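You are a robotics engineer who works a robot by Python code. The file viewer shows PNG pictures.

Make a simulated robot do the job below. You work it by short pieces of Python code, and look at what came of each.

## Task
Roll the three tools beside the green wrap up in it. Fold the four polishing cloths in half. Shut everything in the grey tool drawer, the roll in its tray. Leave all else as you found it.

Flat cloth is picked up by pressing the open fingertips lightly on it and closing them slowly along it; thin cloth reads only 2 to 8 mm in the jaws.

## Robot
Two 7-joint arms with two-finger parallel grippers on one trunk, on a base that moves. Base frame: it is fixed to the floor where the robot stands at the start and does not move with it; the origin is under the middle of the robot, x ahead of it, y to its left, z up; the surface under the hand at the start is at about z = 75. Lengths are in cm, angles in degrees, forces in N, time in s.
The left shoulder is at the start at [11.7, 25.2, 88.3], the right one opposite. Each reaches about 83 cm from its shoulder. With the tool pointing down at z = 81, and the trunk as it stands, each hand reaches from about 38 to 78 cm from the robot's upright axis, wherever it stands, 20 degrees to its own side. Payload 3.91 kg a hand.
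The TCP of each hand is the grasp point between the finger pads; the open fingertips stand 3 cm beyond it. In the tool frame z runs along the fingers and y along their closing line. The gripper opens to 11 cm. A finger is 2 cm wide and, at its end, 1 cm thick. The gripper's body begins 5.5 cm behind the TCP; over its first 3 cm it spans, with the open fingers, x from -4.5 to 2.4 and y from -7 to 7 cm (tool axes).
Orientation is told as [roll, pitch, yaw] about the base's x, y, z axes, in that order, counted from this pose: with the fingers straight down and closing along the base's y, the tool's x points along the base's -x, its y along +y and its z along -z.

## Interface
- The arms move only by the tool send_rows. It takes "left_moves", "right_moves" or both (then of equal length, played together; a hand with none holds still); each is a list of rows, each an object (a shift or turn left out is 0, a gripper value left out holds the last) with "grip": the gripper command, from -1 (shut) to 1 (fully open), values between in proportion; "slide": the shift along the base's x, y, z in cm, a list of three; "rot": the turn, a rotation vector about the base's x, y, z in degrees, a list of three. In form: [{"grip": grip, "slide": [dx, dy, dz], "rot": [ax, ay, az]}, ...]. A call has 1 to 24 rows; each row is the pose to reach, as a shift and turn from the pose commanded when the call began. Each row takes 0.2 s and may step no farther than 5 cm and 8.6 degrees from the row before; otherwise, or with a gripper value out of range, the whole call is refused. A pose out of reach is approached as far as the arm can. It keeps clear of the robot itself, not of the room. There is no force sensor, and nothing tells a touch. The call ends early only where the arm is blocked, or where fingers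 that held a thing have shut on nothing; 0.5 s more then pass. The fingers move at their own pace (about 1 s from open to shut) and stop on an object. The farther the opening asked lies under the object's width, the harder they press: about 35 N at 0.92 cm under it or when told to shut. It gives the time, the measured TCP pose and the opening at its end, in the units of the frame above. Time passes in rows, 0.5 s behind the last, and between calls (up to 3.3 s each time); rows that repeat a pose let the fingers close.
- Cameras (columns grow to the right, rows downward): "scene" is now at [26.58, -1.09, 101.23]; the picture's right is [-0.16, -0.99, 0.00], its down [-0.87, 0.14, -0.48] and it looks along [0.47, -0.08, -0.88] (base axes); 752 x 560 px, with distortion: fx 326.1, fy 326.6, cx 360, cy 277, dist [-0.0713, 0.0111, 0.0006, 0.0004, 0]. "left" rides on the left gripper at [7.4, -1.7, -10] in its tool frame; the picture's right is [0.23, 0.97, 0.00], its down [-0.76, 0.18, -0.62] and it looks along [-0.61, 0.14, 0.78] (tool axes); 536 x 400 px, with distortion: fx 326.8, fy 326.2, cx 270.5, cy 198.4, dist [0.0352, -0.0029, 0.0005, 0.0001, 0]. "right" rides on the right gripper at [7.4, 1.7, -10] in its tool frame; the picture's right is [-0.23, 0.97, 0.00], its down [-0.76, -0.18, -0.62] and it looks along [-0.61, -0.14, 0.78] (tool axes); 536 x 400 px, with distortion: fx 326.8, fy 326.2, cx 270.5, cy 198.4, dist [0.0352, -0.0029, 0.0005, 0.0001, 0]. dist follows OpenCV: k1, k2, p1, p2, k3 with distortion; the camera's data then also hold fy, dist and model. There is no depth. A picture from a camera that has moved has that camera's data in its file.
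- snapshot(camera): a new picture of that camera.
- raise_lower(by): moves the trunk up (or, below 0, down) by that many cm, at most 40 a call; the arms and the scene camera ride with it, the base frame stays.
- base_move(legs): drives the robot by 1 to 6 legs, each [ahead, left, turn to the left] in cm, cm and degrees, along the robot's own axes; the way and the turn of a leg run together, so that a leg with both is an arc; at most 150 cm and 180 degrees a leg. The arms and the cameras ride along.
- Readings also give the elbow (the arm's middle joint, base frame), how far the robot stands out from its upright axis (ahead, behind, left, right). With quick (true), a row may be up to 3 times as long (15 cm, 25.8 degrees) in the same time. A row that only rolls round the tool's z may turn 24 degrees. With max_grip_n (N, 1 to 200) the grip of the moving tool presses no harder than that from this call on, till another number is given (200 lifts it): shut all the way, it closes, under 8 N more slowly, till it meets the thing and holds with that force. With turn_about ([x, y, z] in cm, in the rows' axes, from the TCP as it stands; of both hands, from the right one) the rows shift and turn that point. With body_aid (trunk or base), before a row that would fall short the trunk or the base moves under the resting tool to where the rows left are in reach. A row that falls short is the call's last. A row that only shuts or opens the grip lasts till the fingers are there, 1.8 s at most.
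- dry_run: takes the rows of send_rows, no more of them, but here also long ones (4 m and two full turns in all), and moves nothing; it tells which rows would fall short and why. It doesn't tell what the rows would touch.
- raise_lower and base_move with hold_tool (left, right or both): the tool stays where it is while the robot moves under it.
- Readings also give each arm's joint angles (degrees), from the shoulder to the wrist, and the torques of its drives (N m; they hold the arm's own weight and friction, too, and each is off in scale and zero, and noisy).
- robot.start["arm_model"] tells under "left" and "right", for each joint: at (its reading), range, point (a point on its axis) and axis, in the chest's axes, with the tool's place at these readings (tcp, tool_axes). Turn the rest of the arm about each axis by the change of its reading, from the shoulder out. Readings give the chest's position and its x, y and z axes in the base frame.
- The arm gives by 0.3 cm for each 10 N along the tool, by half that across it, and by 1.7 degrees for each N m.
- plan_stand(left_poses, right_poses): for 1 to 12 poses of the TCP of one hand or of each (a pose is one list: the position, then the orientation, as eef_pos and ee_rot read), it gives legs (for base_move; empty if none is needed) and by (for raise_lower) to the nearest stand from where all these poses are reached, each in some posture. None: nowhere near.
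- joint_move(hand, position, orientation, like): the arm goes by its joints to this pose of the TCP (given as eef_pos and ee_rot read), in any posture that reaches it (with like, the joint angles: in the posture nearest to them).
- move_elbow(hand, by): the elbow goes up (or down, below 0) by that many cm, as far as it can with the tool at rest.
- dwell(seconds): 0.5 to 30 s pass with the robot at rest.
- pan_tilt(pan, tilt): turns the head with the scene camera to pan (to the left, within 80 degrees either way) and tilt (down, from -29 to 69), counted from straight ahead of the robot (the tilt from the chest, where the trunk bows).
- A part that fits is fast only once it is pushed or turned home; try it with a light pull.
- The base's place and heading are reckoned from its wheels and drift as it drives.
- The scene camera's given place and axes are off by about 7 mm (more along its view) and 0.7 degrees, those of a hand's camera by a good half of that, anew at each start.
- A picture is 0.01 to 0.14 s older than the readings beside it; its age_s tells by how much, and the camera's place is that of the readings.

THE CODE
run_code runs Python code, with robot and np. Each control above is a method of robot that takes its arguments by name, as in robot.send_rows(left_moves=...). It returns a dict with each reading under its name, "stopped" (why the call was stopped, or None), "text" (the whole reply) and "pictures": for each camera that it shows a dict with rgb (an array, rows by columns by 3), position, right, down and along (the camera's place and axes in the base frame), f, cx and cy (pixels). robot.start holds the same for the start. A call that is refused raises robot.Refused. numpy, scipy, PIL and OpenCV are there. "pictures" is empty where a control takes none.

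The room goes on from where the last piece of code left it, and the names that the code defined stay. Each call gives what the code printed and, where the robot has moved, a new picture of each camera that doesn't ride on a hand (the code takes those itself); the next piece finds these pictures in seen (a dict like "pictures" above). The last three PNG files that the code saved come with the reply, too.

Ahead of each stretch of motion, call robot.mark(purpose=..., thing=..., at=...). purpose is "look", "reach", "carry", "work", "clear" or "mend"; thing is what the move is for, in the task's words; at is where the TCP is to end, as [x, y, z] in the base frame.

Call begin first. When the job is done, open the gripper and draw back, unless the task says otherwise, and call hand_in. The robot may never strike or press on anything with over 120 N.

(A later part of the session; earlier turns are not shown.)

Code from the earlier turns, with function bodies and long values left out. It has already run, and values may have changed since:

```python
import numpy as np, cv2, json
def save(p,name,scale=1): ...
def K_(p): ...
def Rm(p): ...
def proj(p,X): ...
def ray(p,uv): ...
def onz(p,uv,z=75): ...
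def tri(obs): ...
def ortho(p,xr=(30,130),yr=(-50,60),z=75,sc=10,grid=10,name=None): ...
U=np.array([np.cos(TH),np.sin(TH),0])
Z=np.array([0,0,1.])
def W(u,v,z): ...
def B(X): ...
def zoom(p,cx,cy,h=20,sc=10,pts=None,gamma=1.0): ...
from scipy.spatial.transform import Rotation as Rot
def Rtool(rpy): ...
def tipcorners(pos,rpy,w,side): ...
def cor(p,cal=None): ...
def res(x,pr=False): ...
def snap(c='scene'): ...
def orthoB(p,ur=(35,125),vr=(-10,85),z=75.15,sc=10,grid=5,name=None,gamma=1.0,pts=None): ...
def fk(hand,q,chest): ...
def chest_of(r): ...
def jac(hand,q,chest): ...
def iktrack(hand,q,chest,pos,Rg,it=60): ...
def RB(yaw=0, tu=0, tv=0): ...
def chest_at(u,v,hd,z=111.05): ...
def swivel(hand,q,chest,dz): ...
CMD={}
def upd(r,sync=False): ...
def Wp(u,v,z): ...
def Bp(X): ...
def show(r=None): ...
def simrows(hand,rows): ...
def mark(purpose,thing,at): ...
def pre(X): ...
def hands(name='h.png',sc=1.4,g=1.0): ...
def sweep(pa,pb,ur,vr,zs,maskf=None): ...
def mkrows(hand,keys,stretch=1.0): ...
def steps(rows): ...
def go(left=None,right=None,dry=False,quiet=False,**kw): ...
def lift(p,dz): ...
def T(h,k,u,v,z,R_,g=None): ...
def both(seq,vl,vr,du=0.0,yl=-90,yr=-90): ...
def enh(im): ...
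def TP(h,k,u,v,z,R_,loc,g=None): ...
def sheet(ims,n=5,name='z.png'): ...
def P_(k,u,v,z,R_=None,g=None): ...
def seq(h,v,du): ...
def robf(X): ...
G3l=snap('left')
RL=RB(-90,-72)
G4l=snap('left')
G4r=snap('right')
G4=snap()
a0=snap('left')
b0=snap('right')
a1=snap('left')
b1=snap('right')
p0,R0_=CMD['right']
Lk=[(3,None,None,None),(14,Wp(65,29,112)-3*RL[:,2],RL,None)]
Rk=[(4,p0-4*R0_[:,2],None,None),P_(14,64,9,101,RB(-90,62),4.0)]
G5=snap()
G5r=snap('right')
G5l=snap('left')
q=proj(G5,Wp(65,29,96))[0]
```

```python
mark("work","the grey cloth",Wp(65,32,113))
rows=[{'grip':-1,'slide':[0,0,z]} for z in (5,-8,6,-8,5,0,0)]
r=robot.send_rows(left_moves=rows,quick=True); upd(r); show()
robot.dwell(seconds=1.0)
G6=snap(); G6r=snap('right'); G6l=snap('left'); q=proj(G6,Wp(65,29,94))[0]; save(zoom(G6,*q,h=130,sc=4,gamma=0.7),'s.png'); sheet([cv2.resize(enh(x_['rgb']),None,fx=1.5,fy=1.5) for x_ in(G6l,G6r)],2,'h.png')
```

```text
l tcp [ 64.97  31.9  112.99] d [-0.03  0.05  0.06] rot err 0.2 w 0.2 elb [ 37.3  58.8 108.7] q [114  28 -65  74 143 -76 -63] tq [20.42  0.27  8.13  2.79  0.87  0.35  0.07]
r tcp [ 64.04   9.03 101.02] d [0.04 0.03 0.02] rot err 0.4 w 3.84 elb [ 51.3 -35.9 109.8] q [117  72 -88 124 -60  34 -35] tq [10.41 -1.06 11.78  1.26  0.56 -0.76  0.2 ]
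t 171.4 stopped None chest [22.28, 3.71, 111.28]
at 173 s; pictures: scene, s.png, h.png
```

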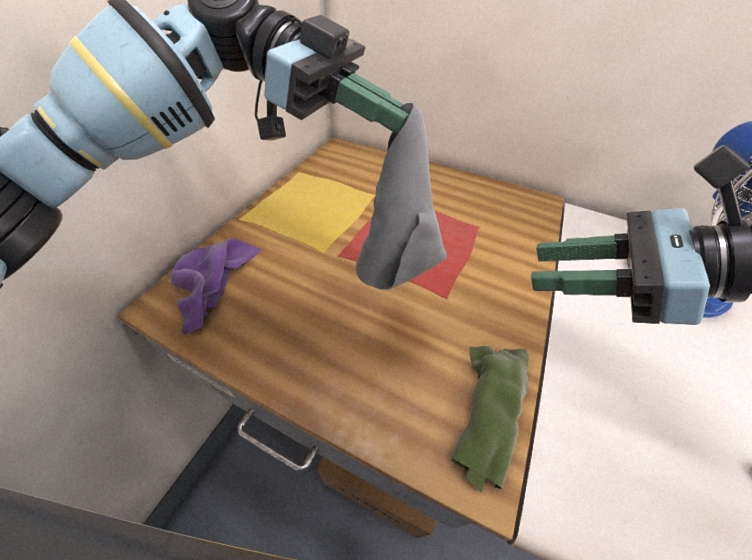

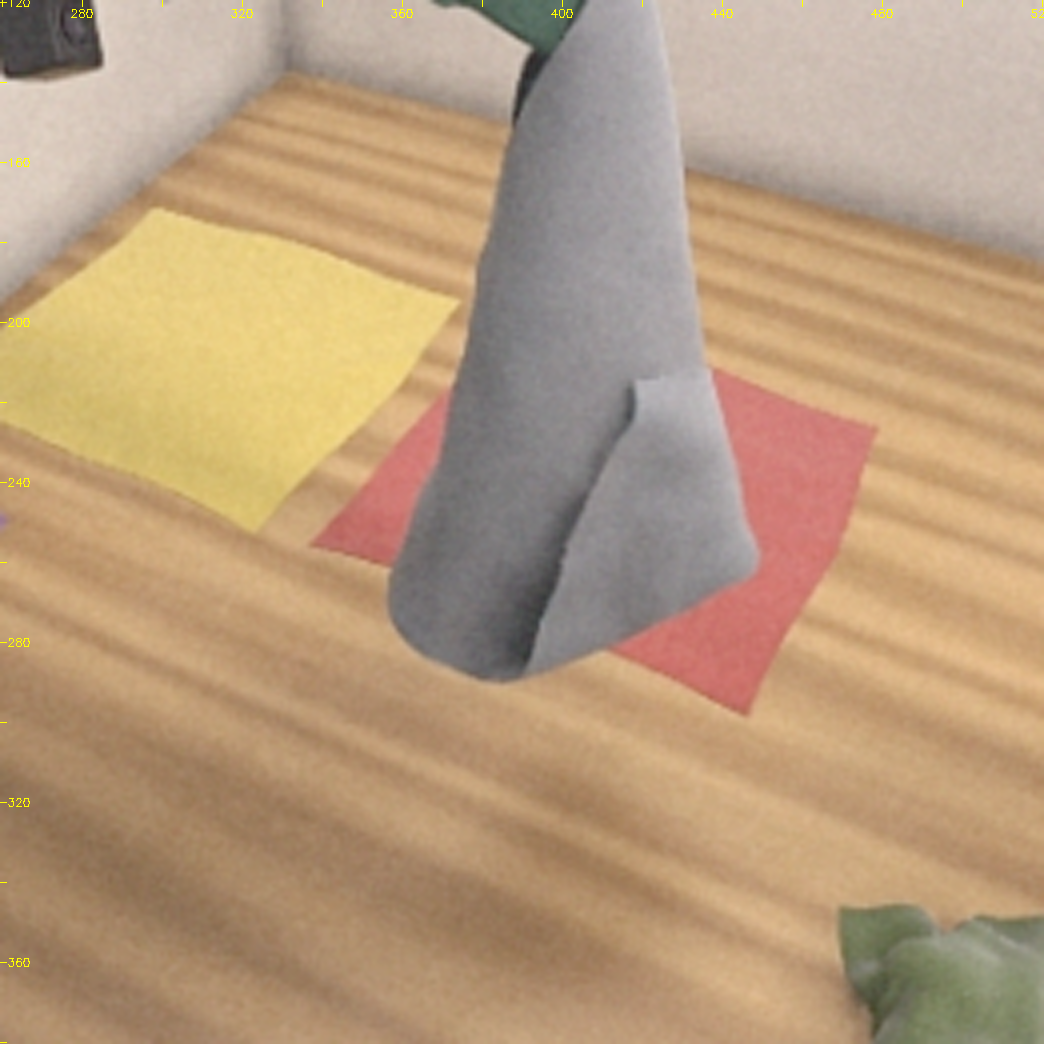

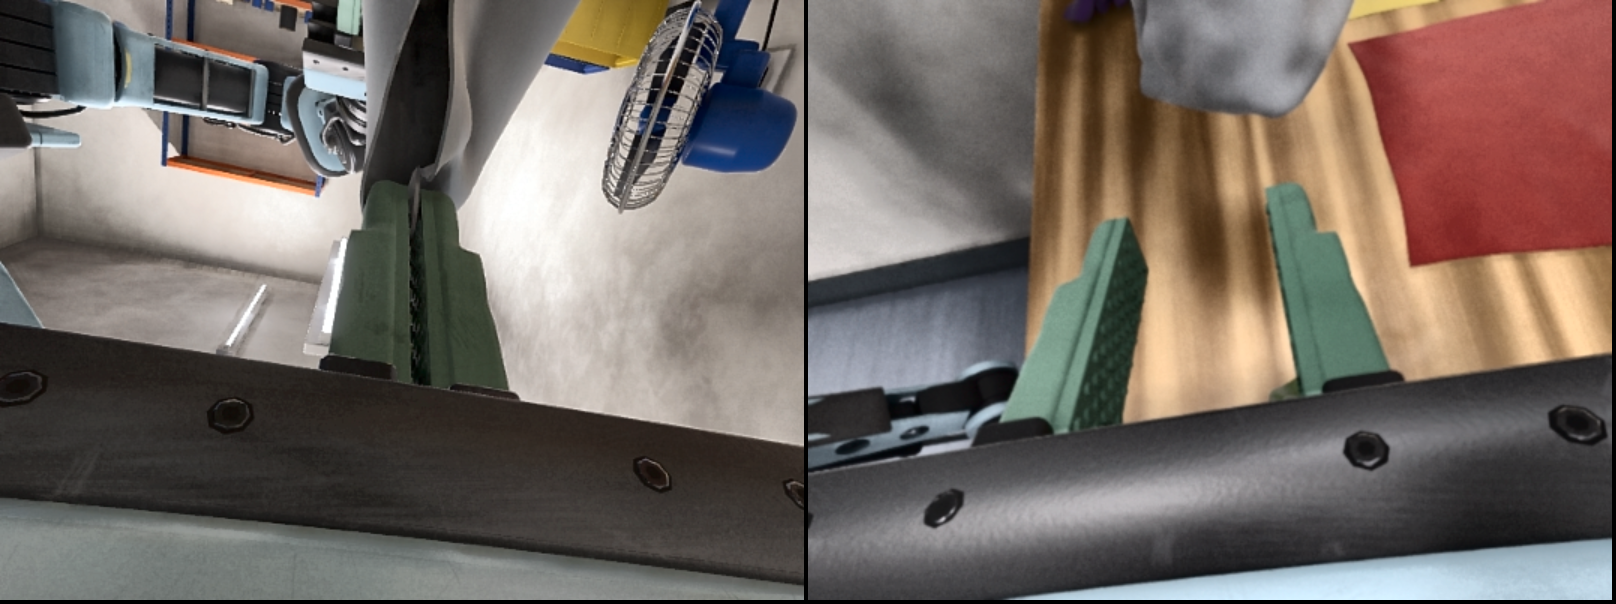

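```python
seq_=[(-5,0),(5,3),(-8,-2),(5,3),(-8,-2),(5,3),(-8,-2),(0,0),(0,0)]
rows=[{'grip':-1,'slide':[float(x_) for x_ in du*U+dz*Z]} for du,dz in seq_]
r=robot.send_rows(left_moves=rows,quick=True); upd(r); show()
robot.dwell(seconds=2.0)
G7=snap(); G7r=snap('right'); G7l=snap('left'); q=proj(G7,Wp(65,29,92))[0]; save(zoom(G7,*q,h=130,sc=4,gamma=0.7),'s.png'); sheet([cv2.resize(enh(x_['rgb']),None,fx=1.5,fy=1.5) for x_ in(G7l,G7r)],2,'h.png')
```

```text
l tcp [ 64.96  31.84 112.88] d [-0.04 -0.01 -0.05] rot err 0.1 w 0.2 elb [ 37.3  58.9 108.6] q [114  28 -64  74 142 -75 -62] tq [20.46  0.23  8.89  2.78  0.86  0.34  0.07]
r tcp [ 64.06   8.99 101.01] d [ 0.06 -0.01  0.01] rot err 0.3 w 3.84 elb [ 51.3 -35.9 110. ] q [119  72 -89 124 -60  33 -36] tq [10.28 -1.07 12.03  1.55  0.49 -0.74  0.15]
t 179.9 stopped None chest [22.27, 3.68, 111.21]
at 183 s; pictures: scene, s.png, h.png
```

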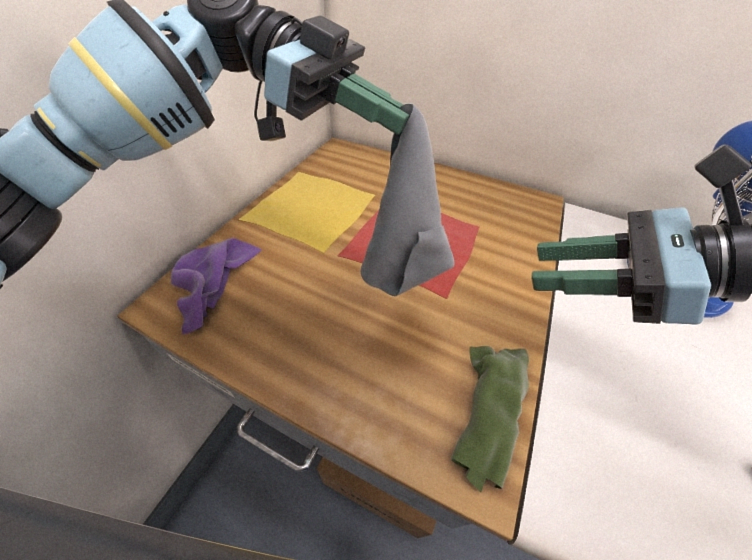

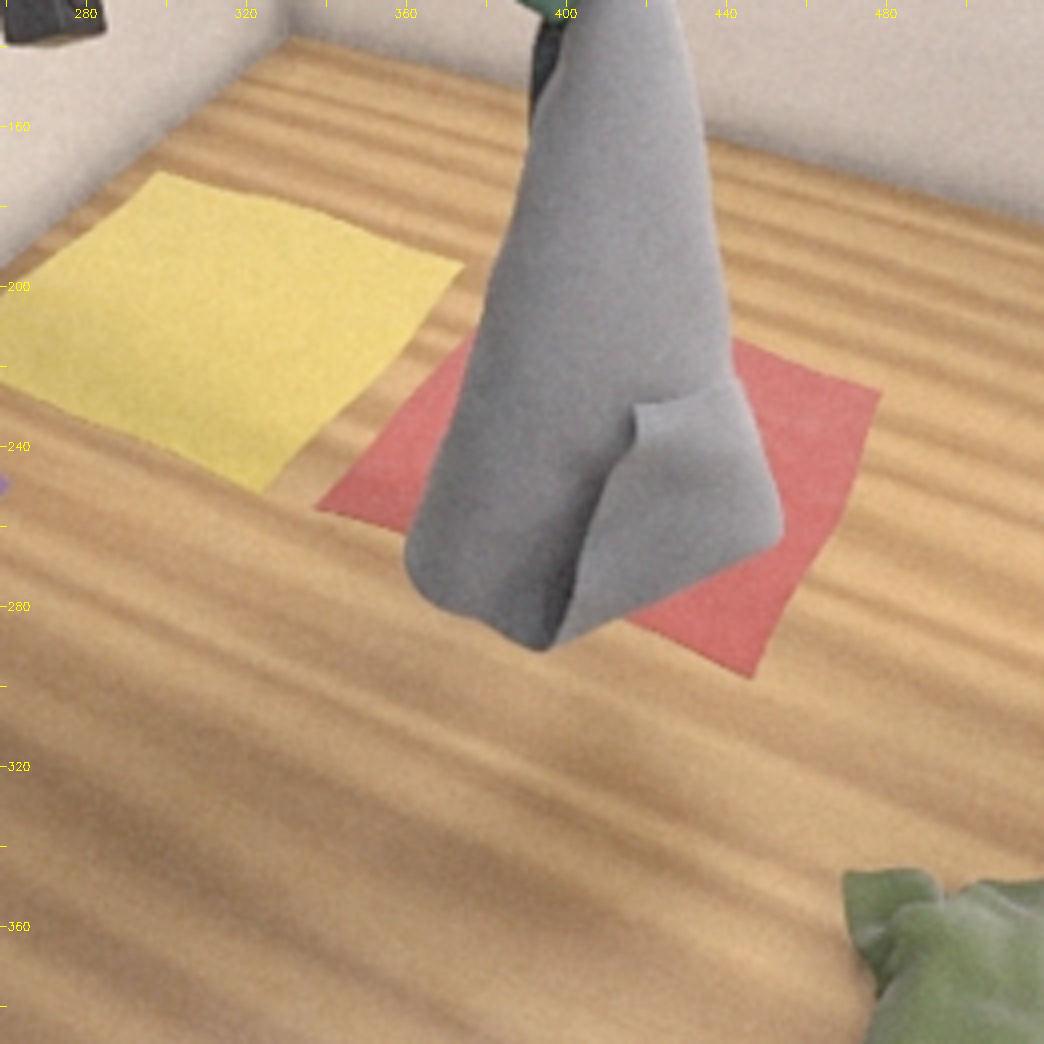

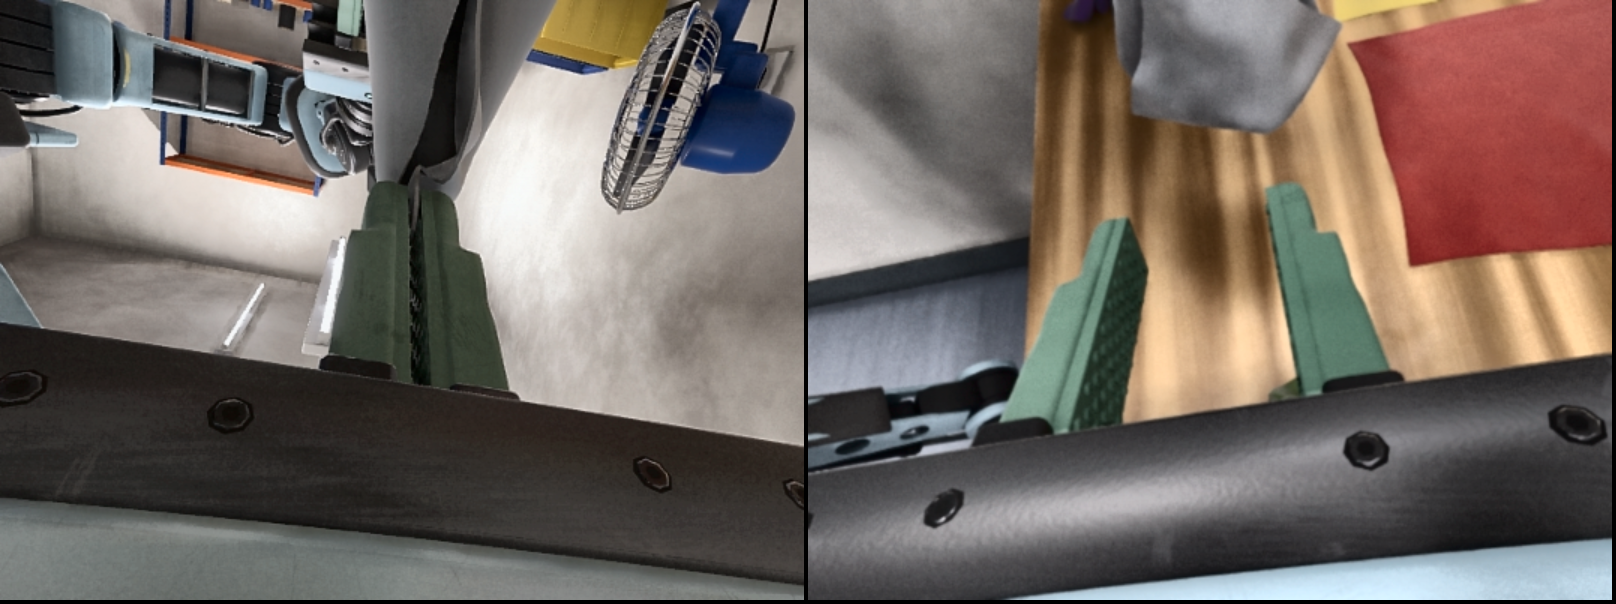

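```python
def Rz_(a): return Rot.from_euler('z',a,degrees=True).as_matrix()
RL2=Rz_(72)@RB(-90,-62)
mark("look","the side corners of the grey cloth",Wp(66,30,115))
Lk=[(14,Wp(68,28,114)-3*RL2[:,2],RL2,None)]
go(Lk,dry=True)
```

```text
left sim: rows 14 step 0.3 cm 6.3 deg err 0.0 max elbow v 63.5 min z 109 limit margin 19 end q [ 151.   32. -100.  115.   62.  -46.   67.]
dry: every row is in reach
at 183 s; pictures: scene
```

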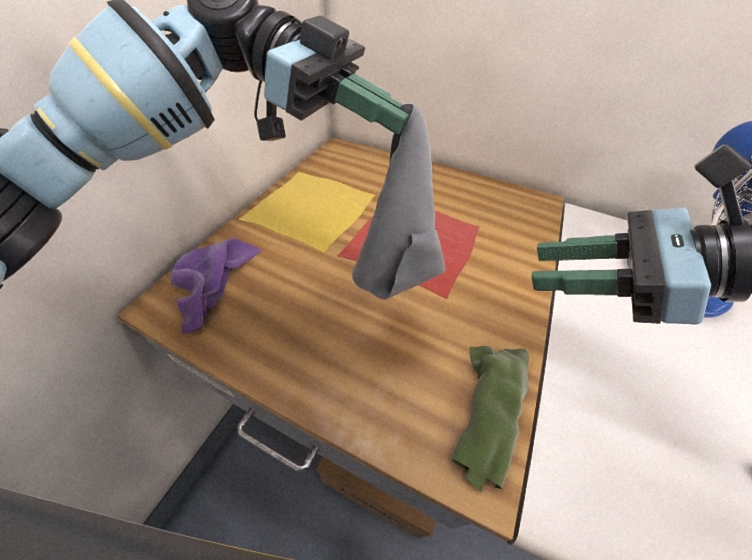

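```python
go(Lk)
robot.dwell(seconds=2.0)
G8=snap(); G8r=snap('right'); G8l=snap('left'); q=proj(G8,Wp(67,28,95))[0]; save(zoom(G8,*q,h=130,sc=4,gamma=0.6),'s.png'); sheet([cv2.resize(enh(x_['rgb']),None,fx=1.5,fy=1.5) for x_ in(G8l,G8r)],2,'h.png')
```

```text
l tcp [ 65.47  28.83 115.48] d [-0.01  0.01  0.07] rot err 0.3 w 0.2 elb [ 32.2  59.6 124.3] q [148  33 -97 115  62 -48  66] tq [15.71  0.47  9.03 -1.03 -0.45  0.36  0.07]
r tcp [ 64.04   8.99 101.02] d [ 0.04 -0.01  0.02] rot err 0.4 w 3.84 elb [ 51.3 -35.9 110.1] q [118  72 -89 124 -60  33 -36] tq [10.98 -1.35 11.84  1.49  0.54 -0.75  0.21]
t 188.5 stopped None chest [22.23, 3.69, 111.35]
at 191 s; pictures: scene, s.png, h.png
```

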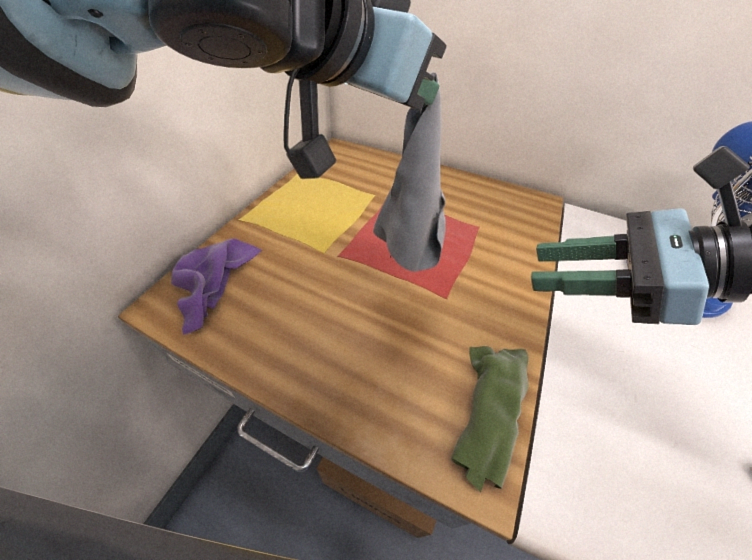

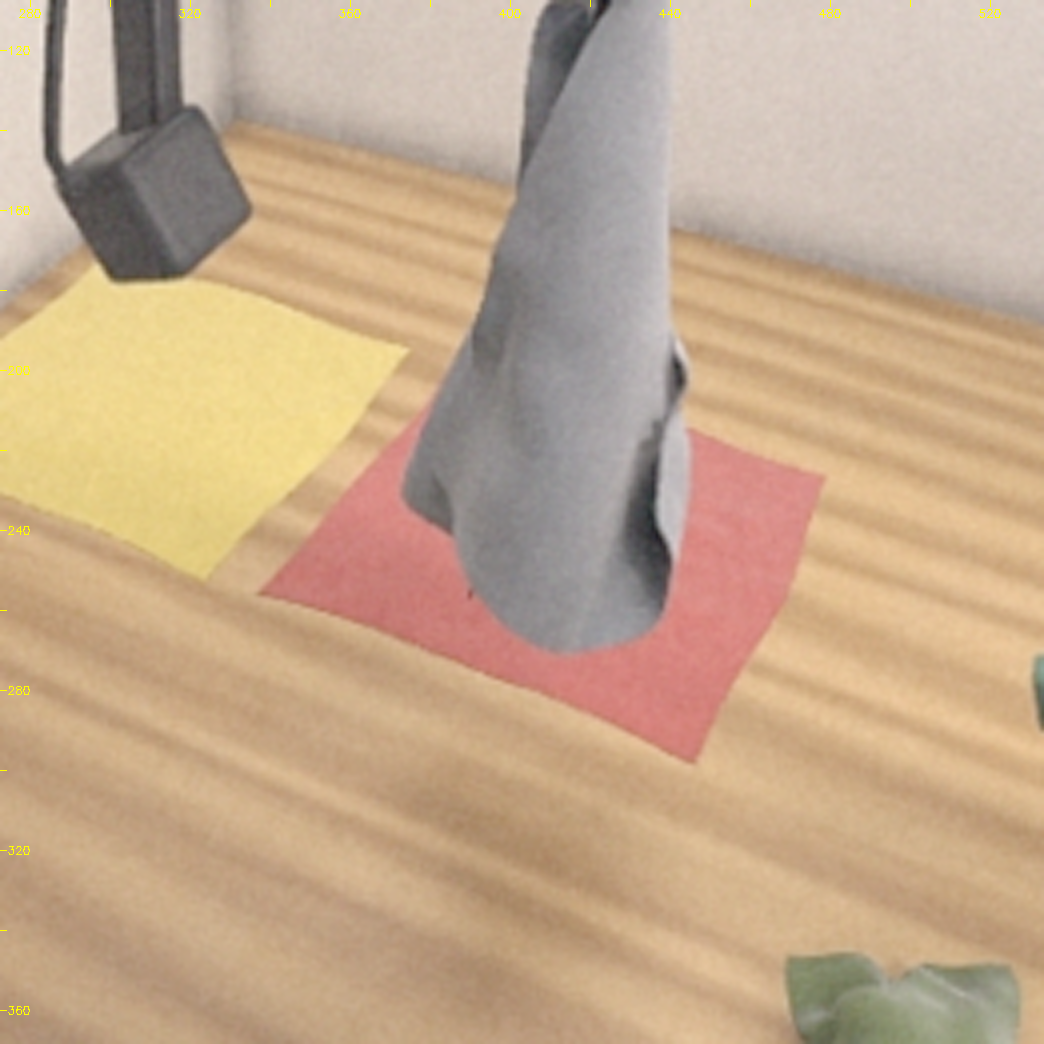

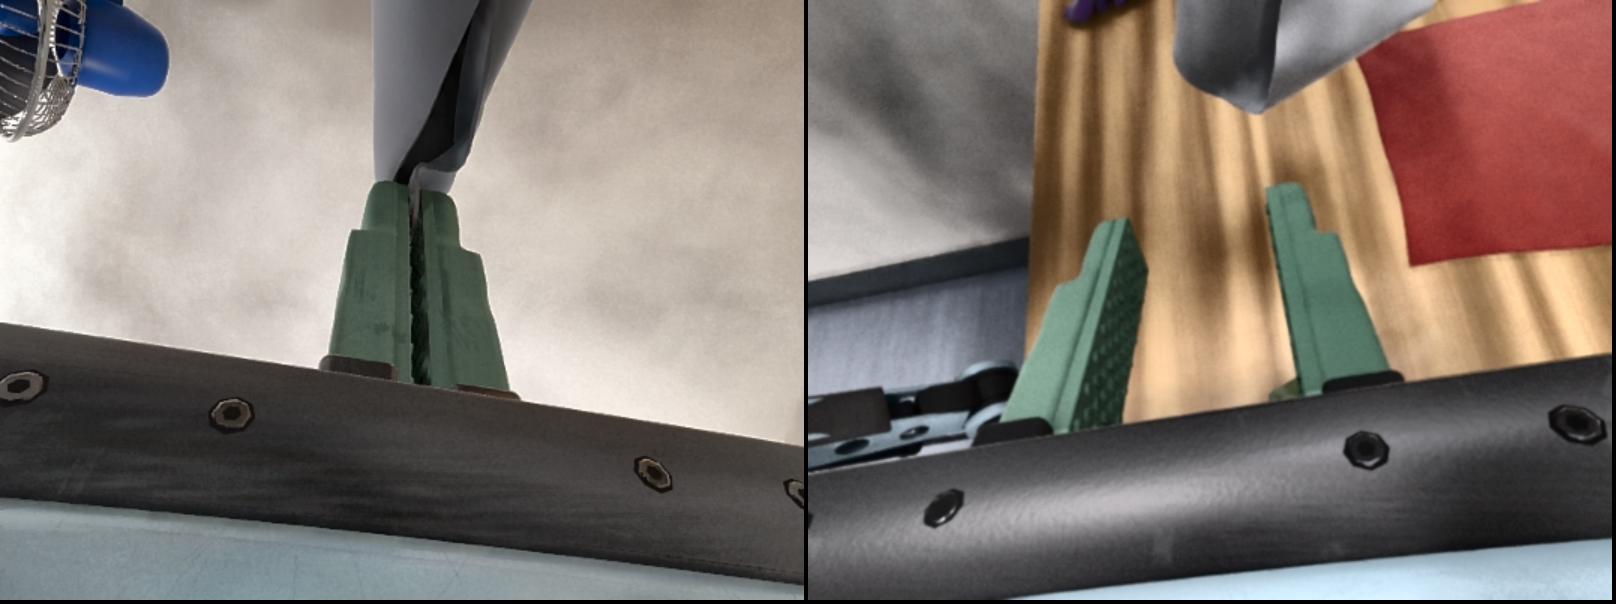

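```python
RL3=RB(105,0,-10)
Lk=[(22,Wp(64,28,113)-3*RL3[:,2],RL3,None)]
go(Lk,dry=True)
```

```text
left sim: rows 22 step 0.1 cm 7.1 deg err 0.0 max elbow v 59.2 min z 124 limit margin 19 end q [149.  11. -89.  76. 109. -96. 153.]
dry: every row is in reach
at 191 s; pictures: scene
```

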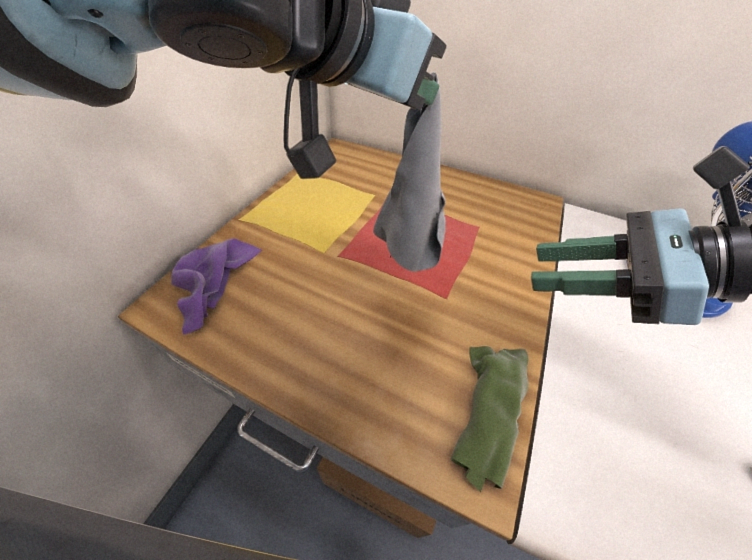

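```python
go(Lk)
robot.dwell(seconds=2.0)
G9=snap(); G9r=snap('right'); G9l=snap('left'); q=proj(G9,Wp(64,28,95))[0]; save(zoom(G9,*q,h=130,sc=4,gamma=0.6),'s.png'); sheet([cv2.resize(enh(x_['rgb']),None,fx=1.5,fy=1.5) for x_ in(G9l,G9r)],2,'h.png')
```

```text
l tcp [ 63.43  28.05 115.95] d [-0.04  0.05 -0.  ] rot err 0.2 w 0.2 elb [ 38.7  48.9 126.8] q [150  11 -90  76 110 -96 153] tq [18.08  2.94  7.62 -1.17 -0.24  0.11  0.1 ]
r tcp [ 64.04   8.98 101.02] d [ 0.04 -0.02  0.02] rot err 0.3 w 3.84 elb [ 51.3 -35.9 110. ] q [119  72 -89 124 -60  33 -36] tq [10.22 -0.73 12.01  1.43  0.51 -0.73  0.24]
t 195.4 stopped None chest [22.23, 3.68, 111.21]
at 198 s; pictures: scene, s.png, h.png
```

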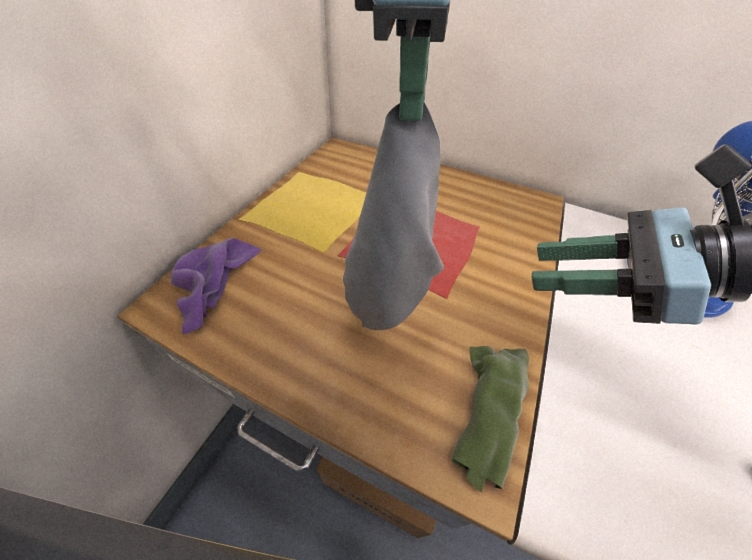

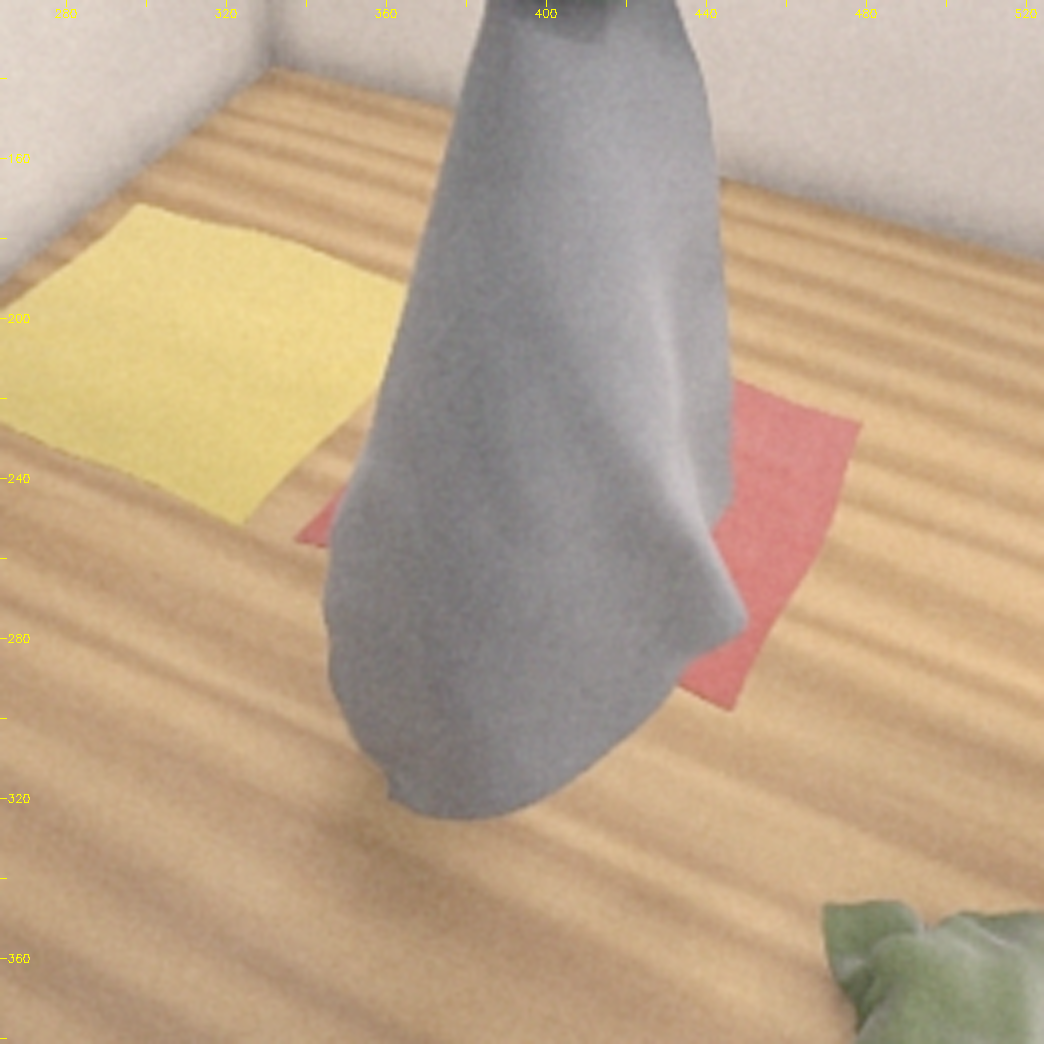

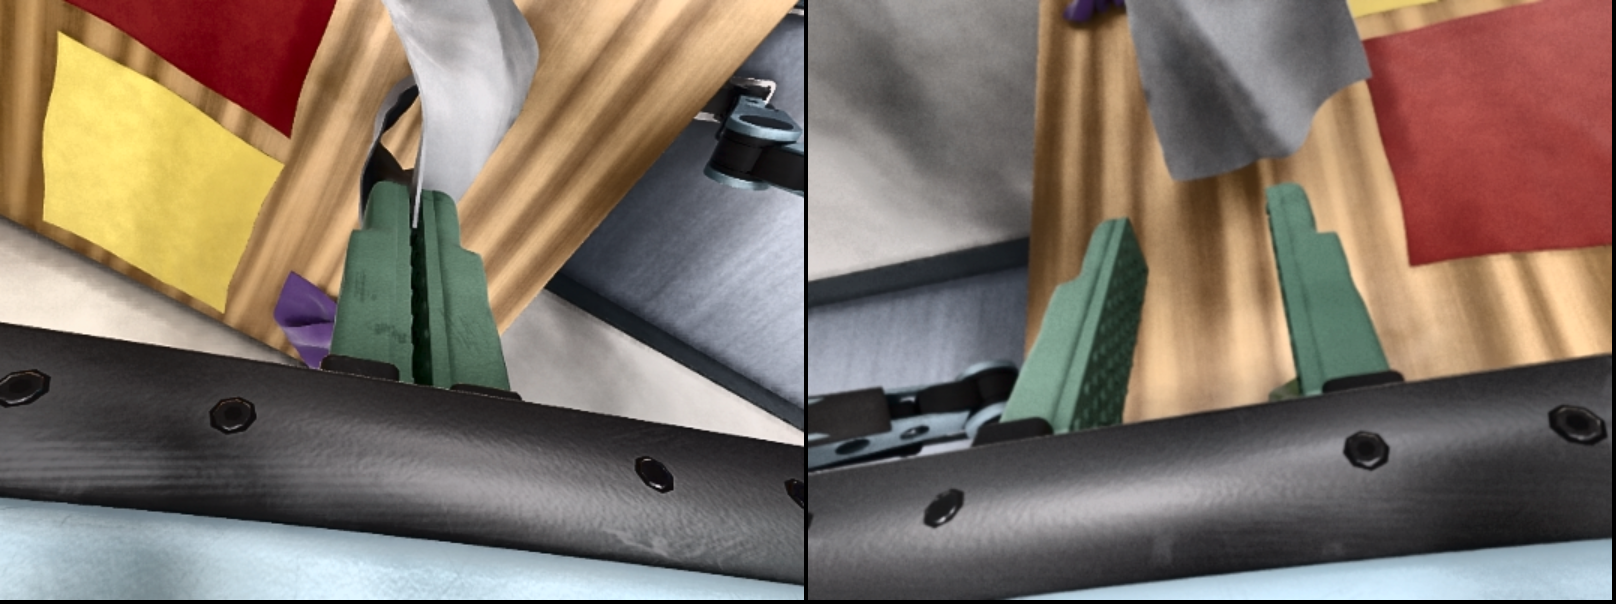

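```python
G9=snap(); G9r=snap('right'); G9l=snap('left')
sheet([zoom(G9r,300,70,h=100,sc=4,gamma=0.7),zoom(G9l,300,70,h=100,sc=4,gamma=1.0)],2)
q=proj(G9,Wp(64,28,95))[0]; save(enh(zoom(G9,*q,h=110,sc=4,gamma=0.8)),'s.png')
for a_,b_ in[((375,51),(446,246)),((243,120),(450,276)),((328,102),(446,246)),((243,120),(380,325)),((375,51),(450,276))]:
    X,e=tri([(lift(G9r,0.5),a_),(G9,b_)]); print(a_,b_,Bp(X),e,'dist from grip %.1f'%np.linalg.norm(X-Wp(64,28,113)),proj(G9l,X))
```

```text
(375, 51) (446, 246) [71.85 22.75 92.32] [array([-3.1,  6.6]), array([-0.7, -3.1])] dist from grip 22.7 [[256.56 -58.84]]
(243, 120) (450, 276) [62.43 19.16 94.59] [array([  4. , -16.2]), array([4.3, 8. ])] dist from grip 20.5 [[382.97 -41.7 ]]
(328, 102) (446, 246) [68.77 21.11 92.87] [array([  6.6, -23.3]), array([ 4.8, 10.7])] dist from grip 21.8 [[298.52 -59.98]]
(243, 120) (380, 325) [59.6  27.27 83.11] [array([ 0.6, -2.2]), array([0.7, 1.5])] dist from grip 30.2 [[344.51  53.64]]
(375, 51) (450, 276) [70.34 21.63 91.02] [array([-21. ,  34.8]), array([ -2.2, -18.2])] dist from grip 23.7 [[281.11 -61.87]]
at 202 s; pictures: z.png, s.png
```

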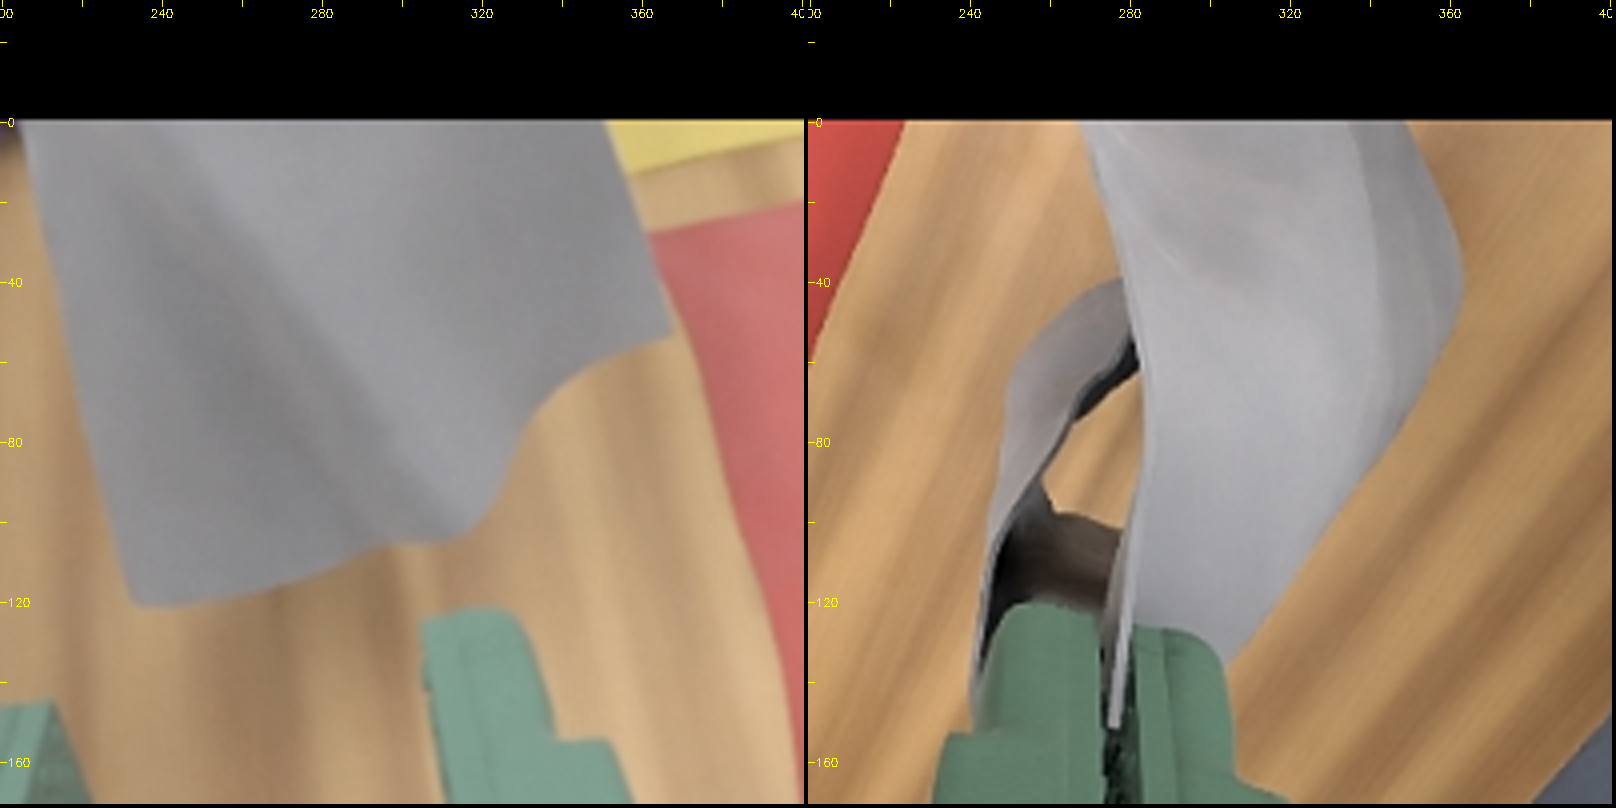

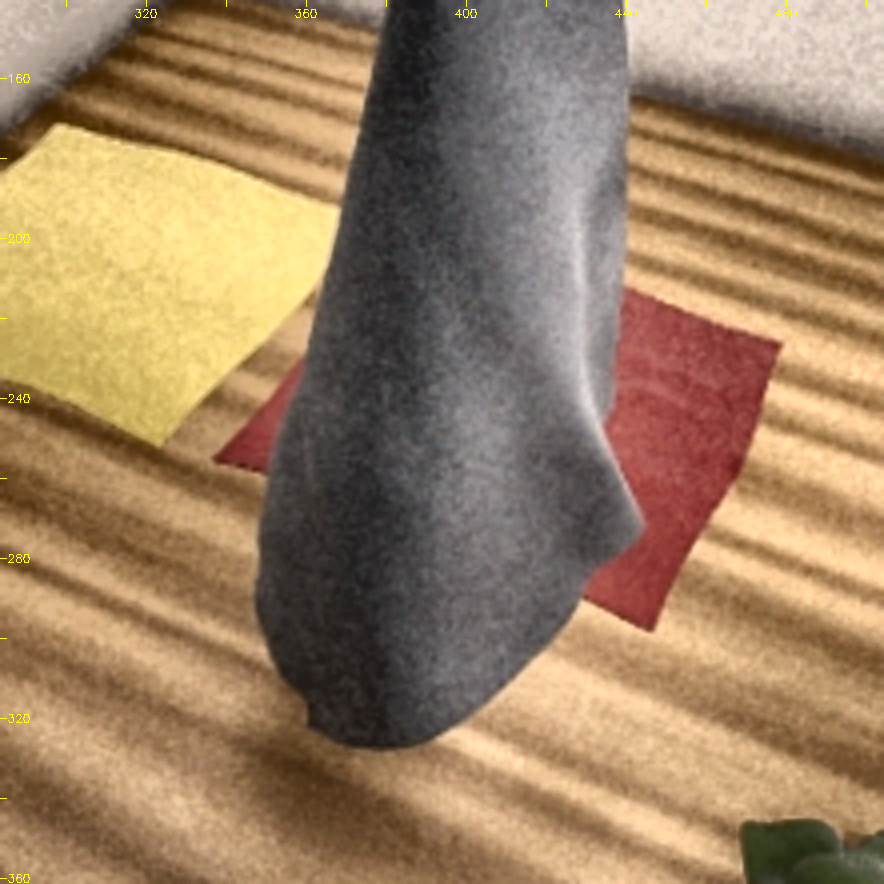

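```python
mark("reach","a second corner of the grey cloth",Wp(60,19,93))
RL4=Rz_(-117)@RL3; RR=RB(-90,62)
Lk=[(24,Wp(67,28,113)-3*RL4[:,2],RL4,None)]
Rk=[(12,None,None,None),(24,Wp(59.5,14.5,95.5)-3*RR[:,2],RR,3.5)]
go(Lk,Rk)
robot.dwell(seconds=3.0)
def three(c=(62,26,95),h=110):
    S=snap(); Rr=snap('right'); Ll=snap('left'); q=proj(S,Wp(*c))[0]; save(enh(zoom(S,*q,h=h,sc=4,gamma=0.8)),'s.png'); sheet([zoom(x_,268,150,h=150,sc=3,gamma=0.75)[:750] for x_ in(Ll,Rr)],2,'h.png'); return S,Ll,Rr
H1,H1l,H1r=three()
```

```text
l tcp [ 67.2   28.56 115.93] d [-0.03  0.09 -0.02] rot err 0.2 w 0.2 elb [ 42.9  43.2 122.4] q [ 140   -1  -77   45  107 -112   23] tq [20.29  1.86  6.04  1.11  0.17 -0.15  0.03]
r tcp [59.5  11.86 96.88] d [ 0.    0.01 -0.03] rot err 0.3 w 3.53 elb [ 52.5 -34.7 109.3] q [117  69 -96 132 -79  24 -20] tq [10.55 -1.34 10.74  2.4   0.3  -0.92  0.21]
t 207.0 stopped None chest [22.22, 3.68, 111.31]
at 211 s; pictures: scene, s.png, h.png
```

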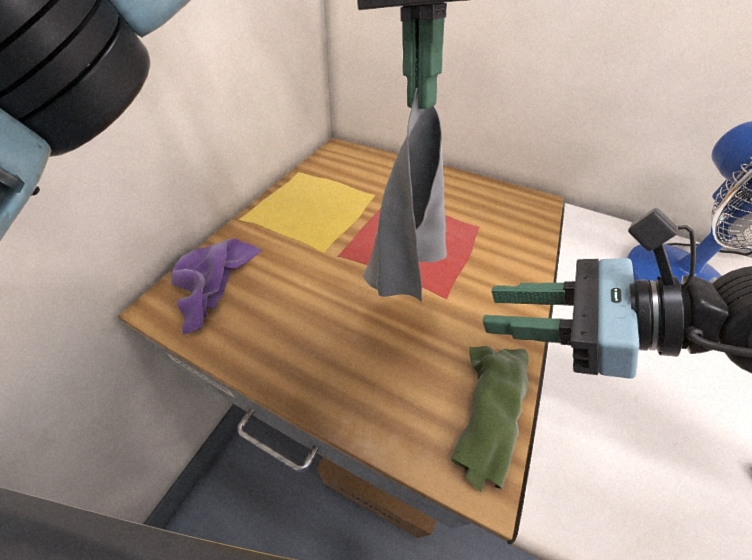

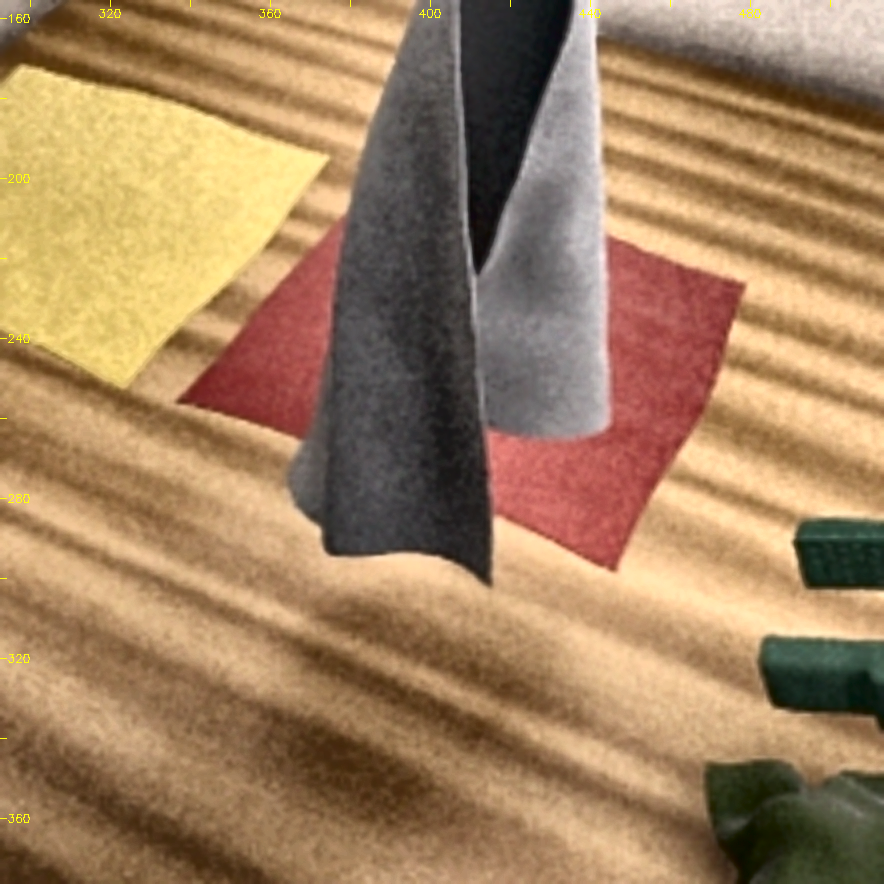

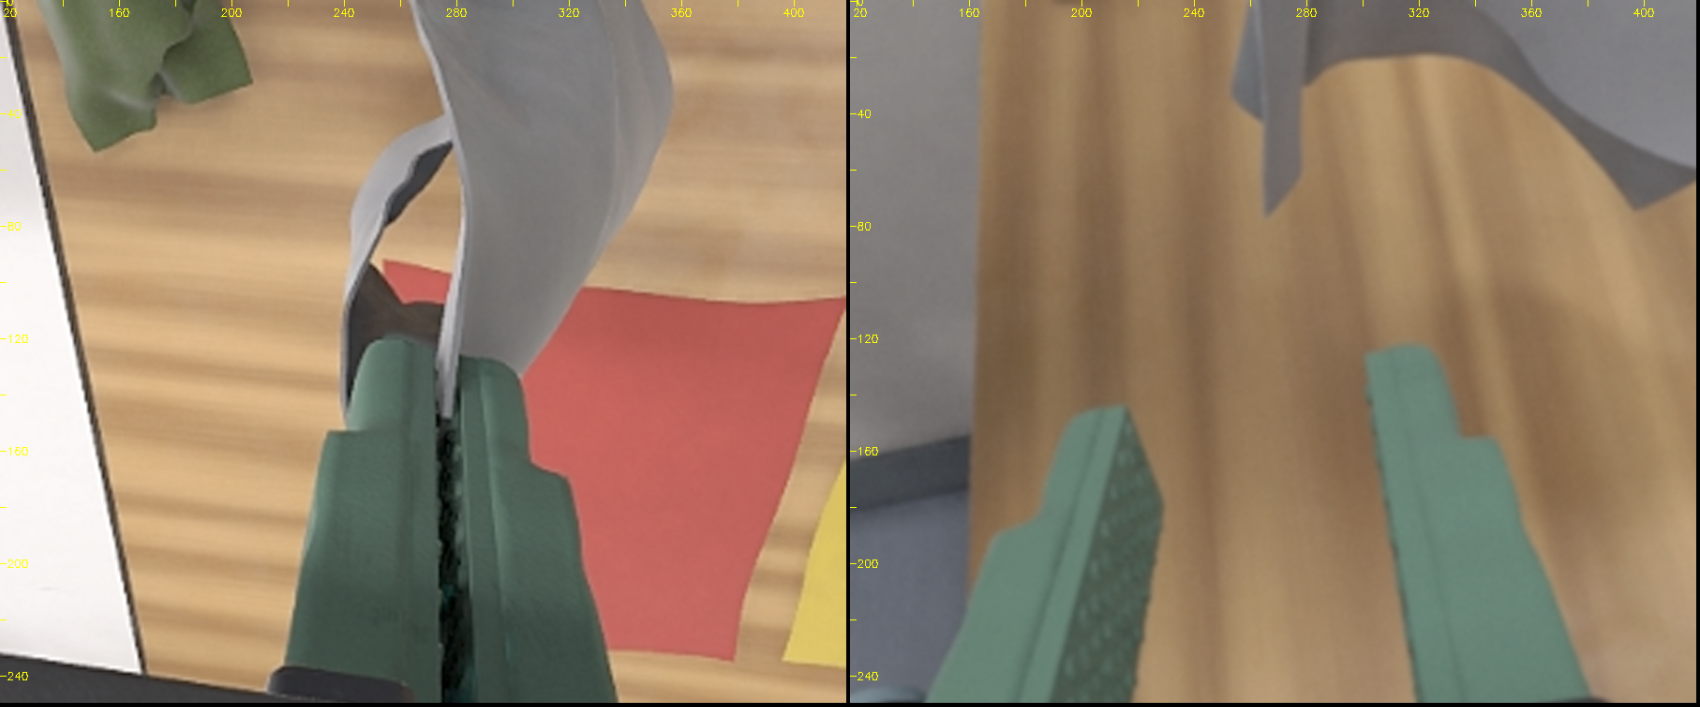

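```python
ims=[];HS=[]
for k in range(4):
    S=snap();Rr=snap('right');HS.append((S,Rr)); ims+=[zoom(S,418,298,h=18,sc=6),zoom(Rr,268,72,h=18,sc=6)]
sheet(ims,4)
X,e=tri([(lift(H1r,0.5),(265.5,77)),(H1,(419,302))]); print(Bp(X),e,np.linalg.norm(X-Wp(67,28,113)))
```

```text
[59.62 22.42 92.19] [array([ 0.4, -0.9]), array([0.1, 0.4])] 22.77196698670399
at 211 s; pictures: z.png
```

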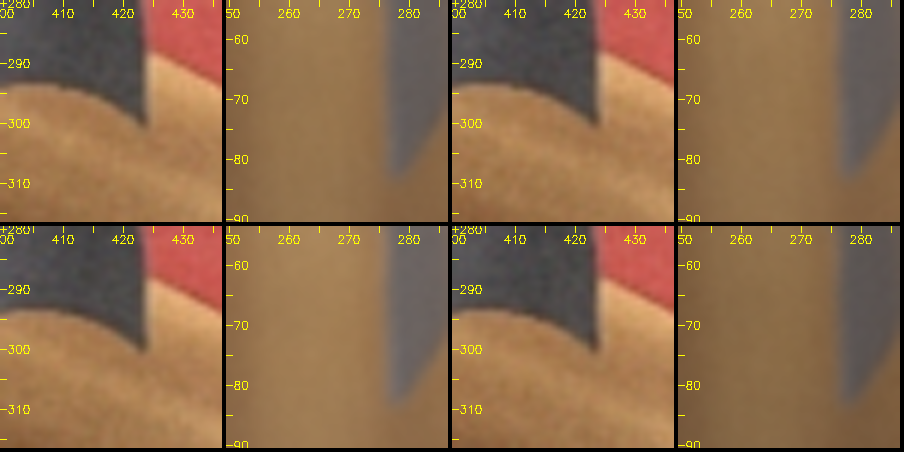

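```python
go(right=[T('right',4,60,19.5,94.6,RR,4.0),T('right',9,60.2,24.7,93.6,RR,3.6)],quiet=True)
b0=snap('right'); S0=snap()
go(right=[(1,None,None,0),(2,None,None,None)],max_grip_n=25)
b1=snap('right'); S1=snap(); sheet([b0['rgb'],b1['rgb'],zoom(S0,420,280,h=65,sc=4,gamma=0.7),zoom(S1,420,280,h=65,sc=4,gamma=0.7)],2,'h.png')
```

```text
l tcp [ 67.18  28.49 115.95] d [-0.06  0.03 -0.  ] rot err 0.2 w 0.2 elb [ 42.8  43.1 122.7] q [ 141   -1  -79   45  109 -111   22] tq [20.27  2.65  5.8   0.81  0.22 -0.06  0.09]
r tcp [60.24 22.04 94.51] d [ 0.04 -0.01 -0.03] rot err 0.0 w 0.2 elb [ 59.2 -25.2 108.3] q [ 116   49  -99  123 -107   20   10] tq [13.23 -1.3  12.12  2.64  0.15 -0.85  0.18]
t 215.7 stopped None chest [22.24, 3.67, 111.22]
at 216 s; pictures: scene, h.png
```

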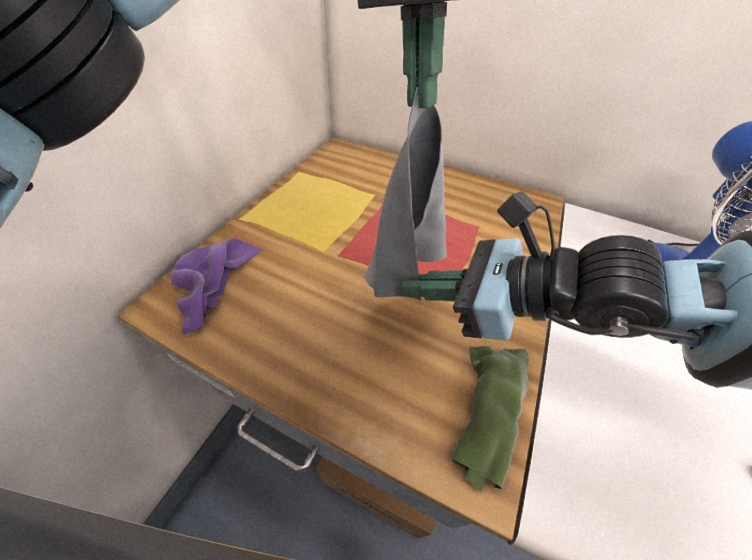

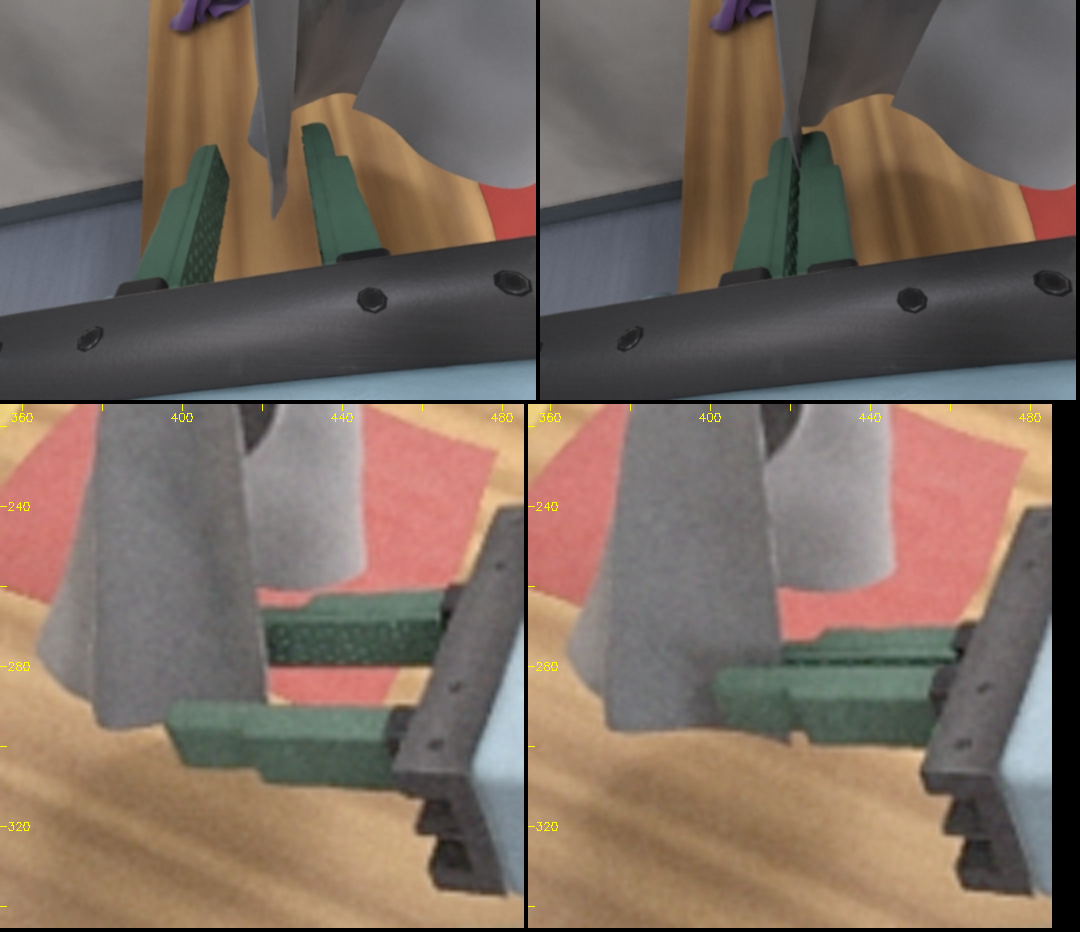

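```python
mark("work","the grey cloth",Wp(66,27,106))
RLs=RB(90,-22); RRs=RB(-90,22)
Lk=[T('left',8,67,33,110,RB(25,-10)),T('left',20,67,36.7,104,RLs)]
Rk=[T('right',8,63,20,97.5,RB(-90,48)),T('right',20,67,16.5,104,RRs)]
go(Lk,Rk,dry=True)
```

```text
left sim: rows 20 step 0.8 cm 6.5 deg err 0.0 max elbow v 55.6 min z 117 limit margin 4 end q [130.  21. -82.  66. 114. -94. 120.]
right sim: rows 20 step 1.0 cm 2.5 deg err 0.0 max elbow v -21.4 min z 109 limit margin 21 end q [143.  41. -98. 102. -67.  72. -10.]
dry: every row is in reach
at 216 s; pictures: scene
```

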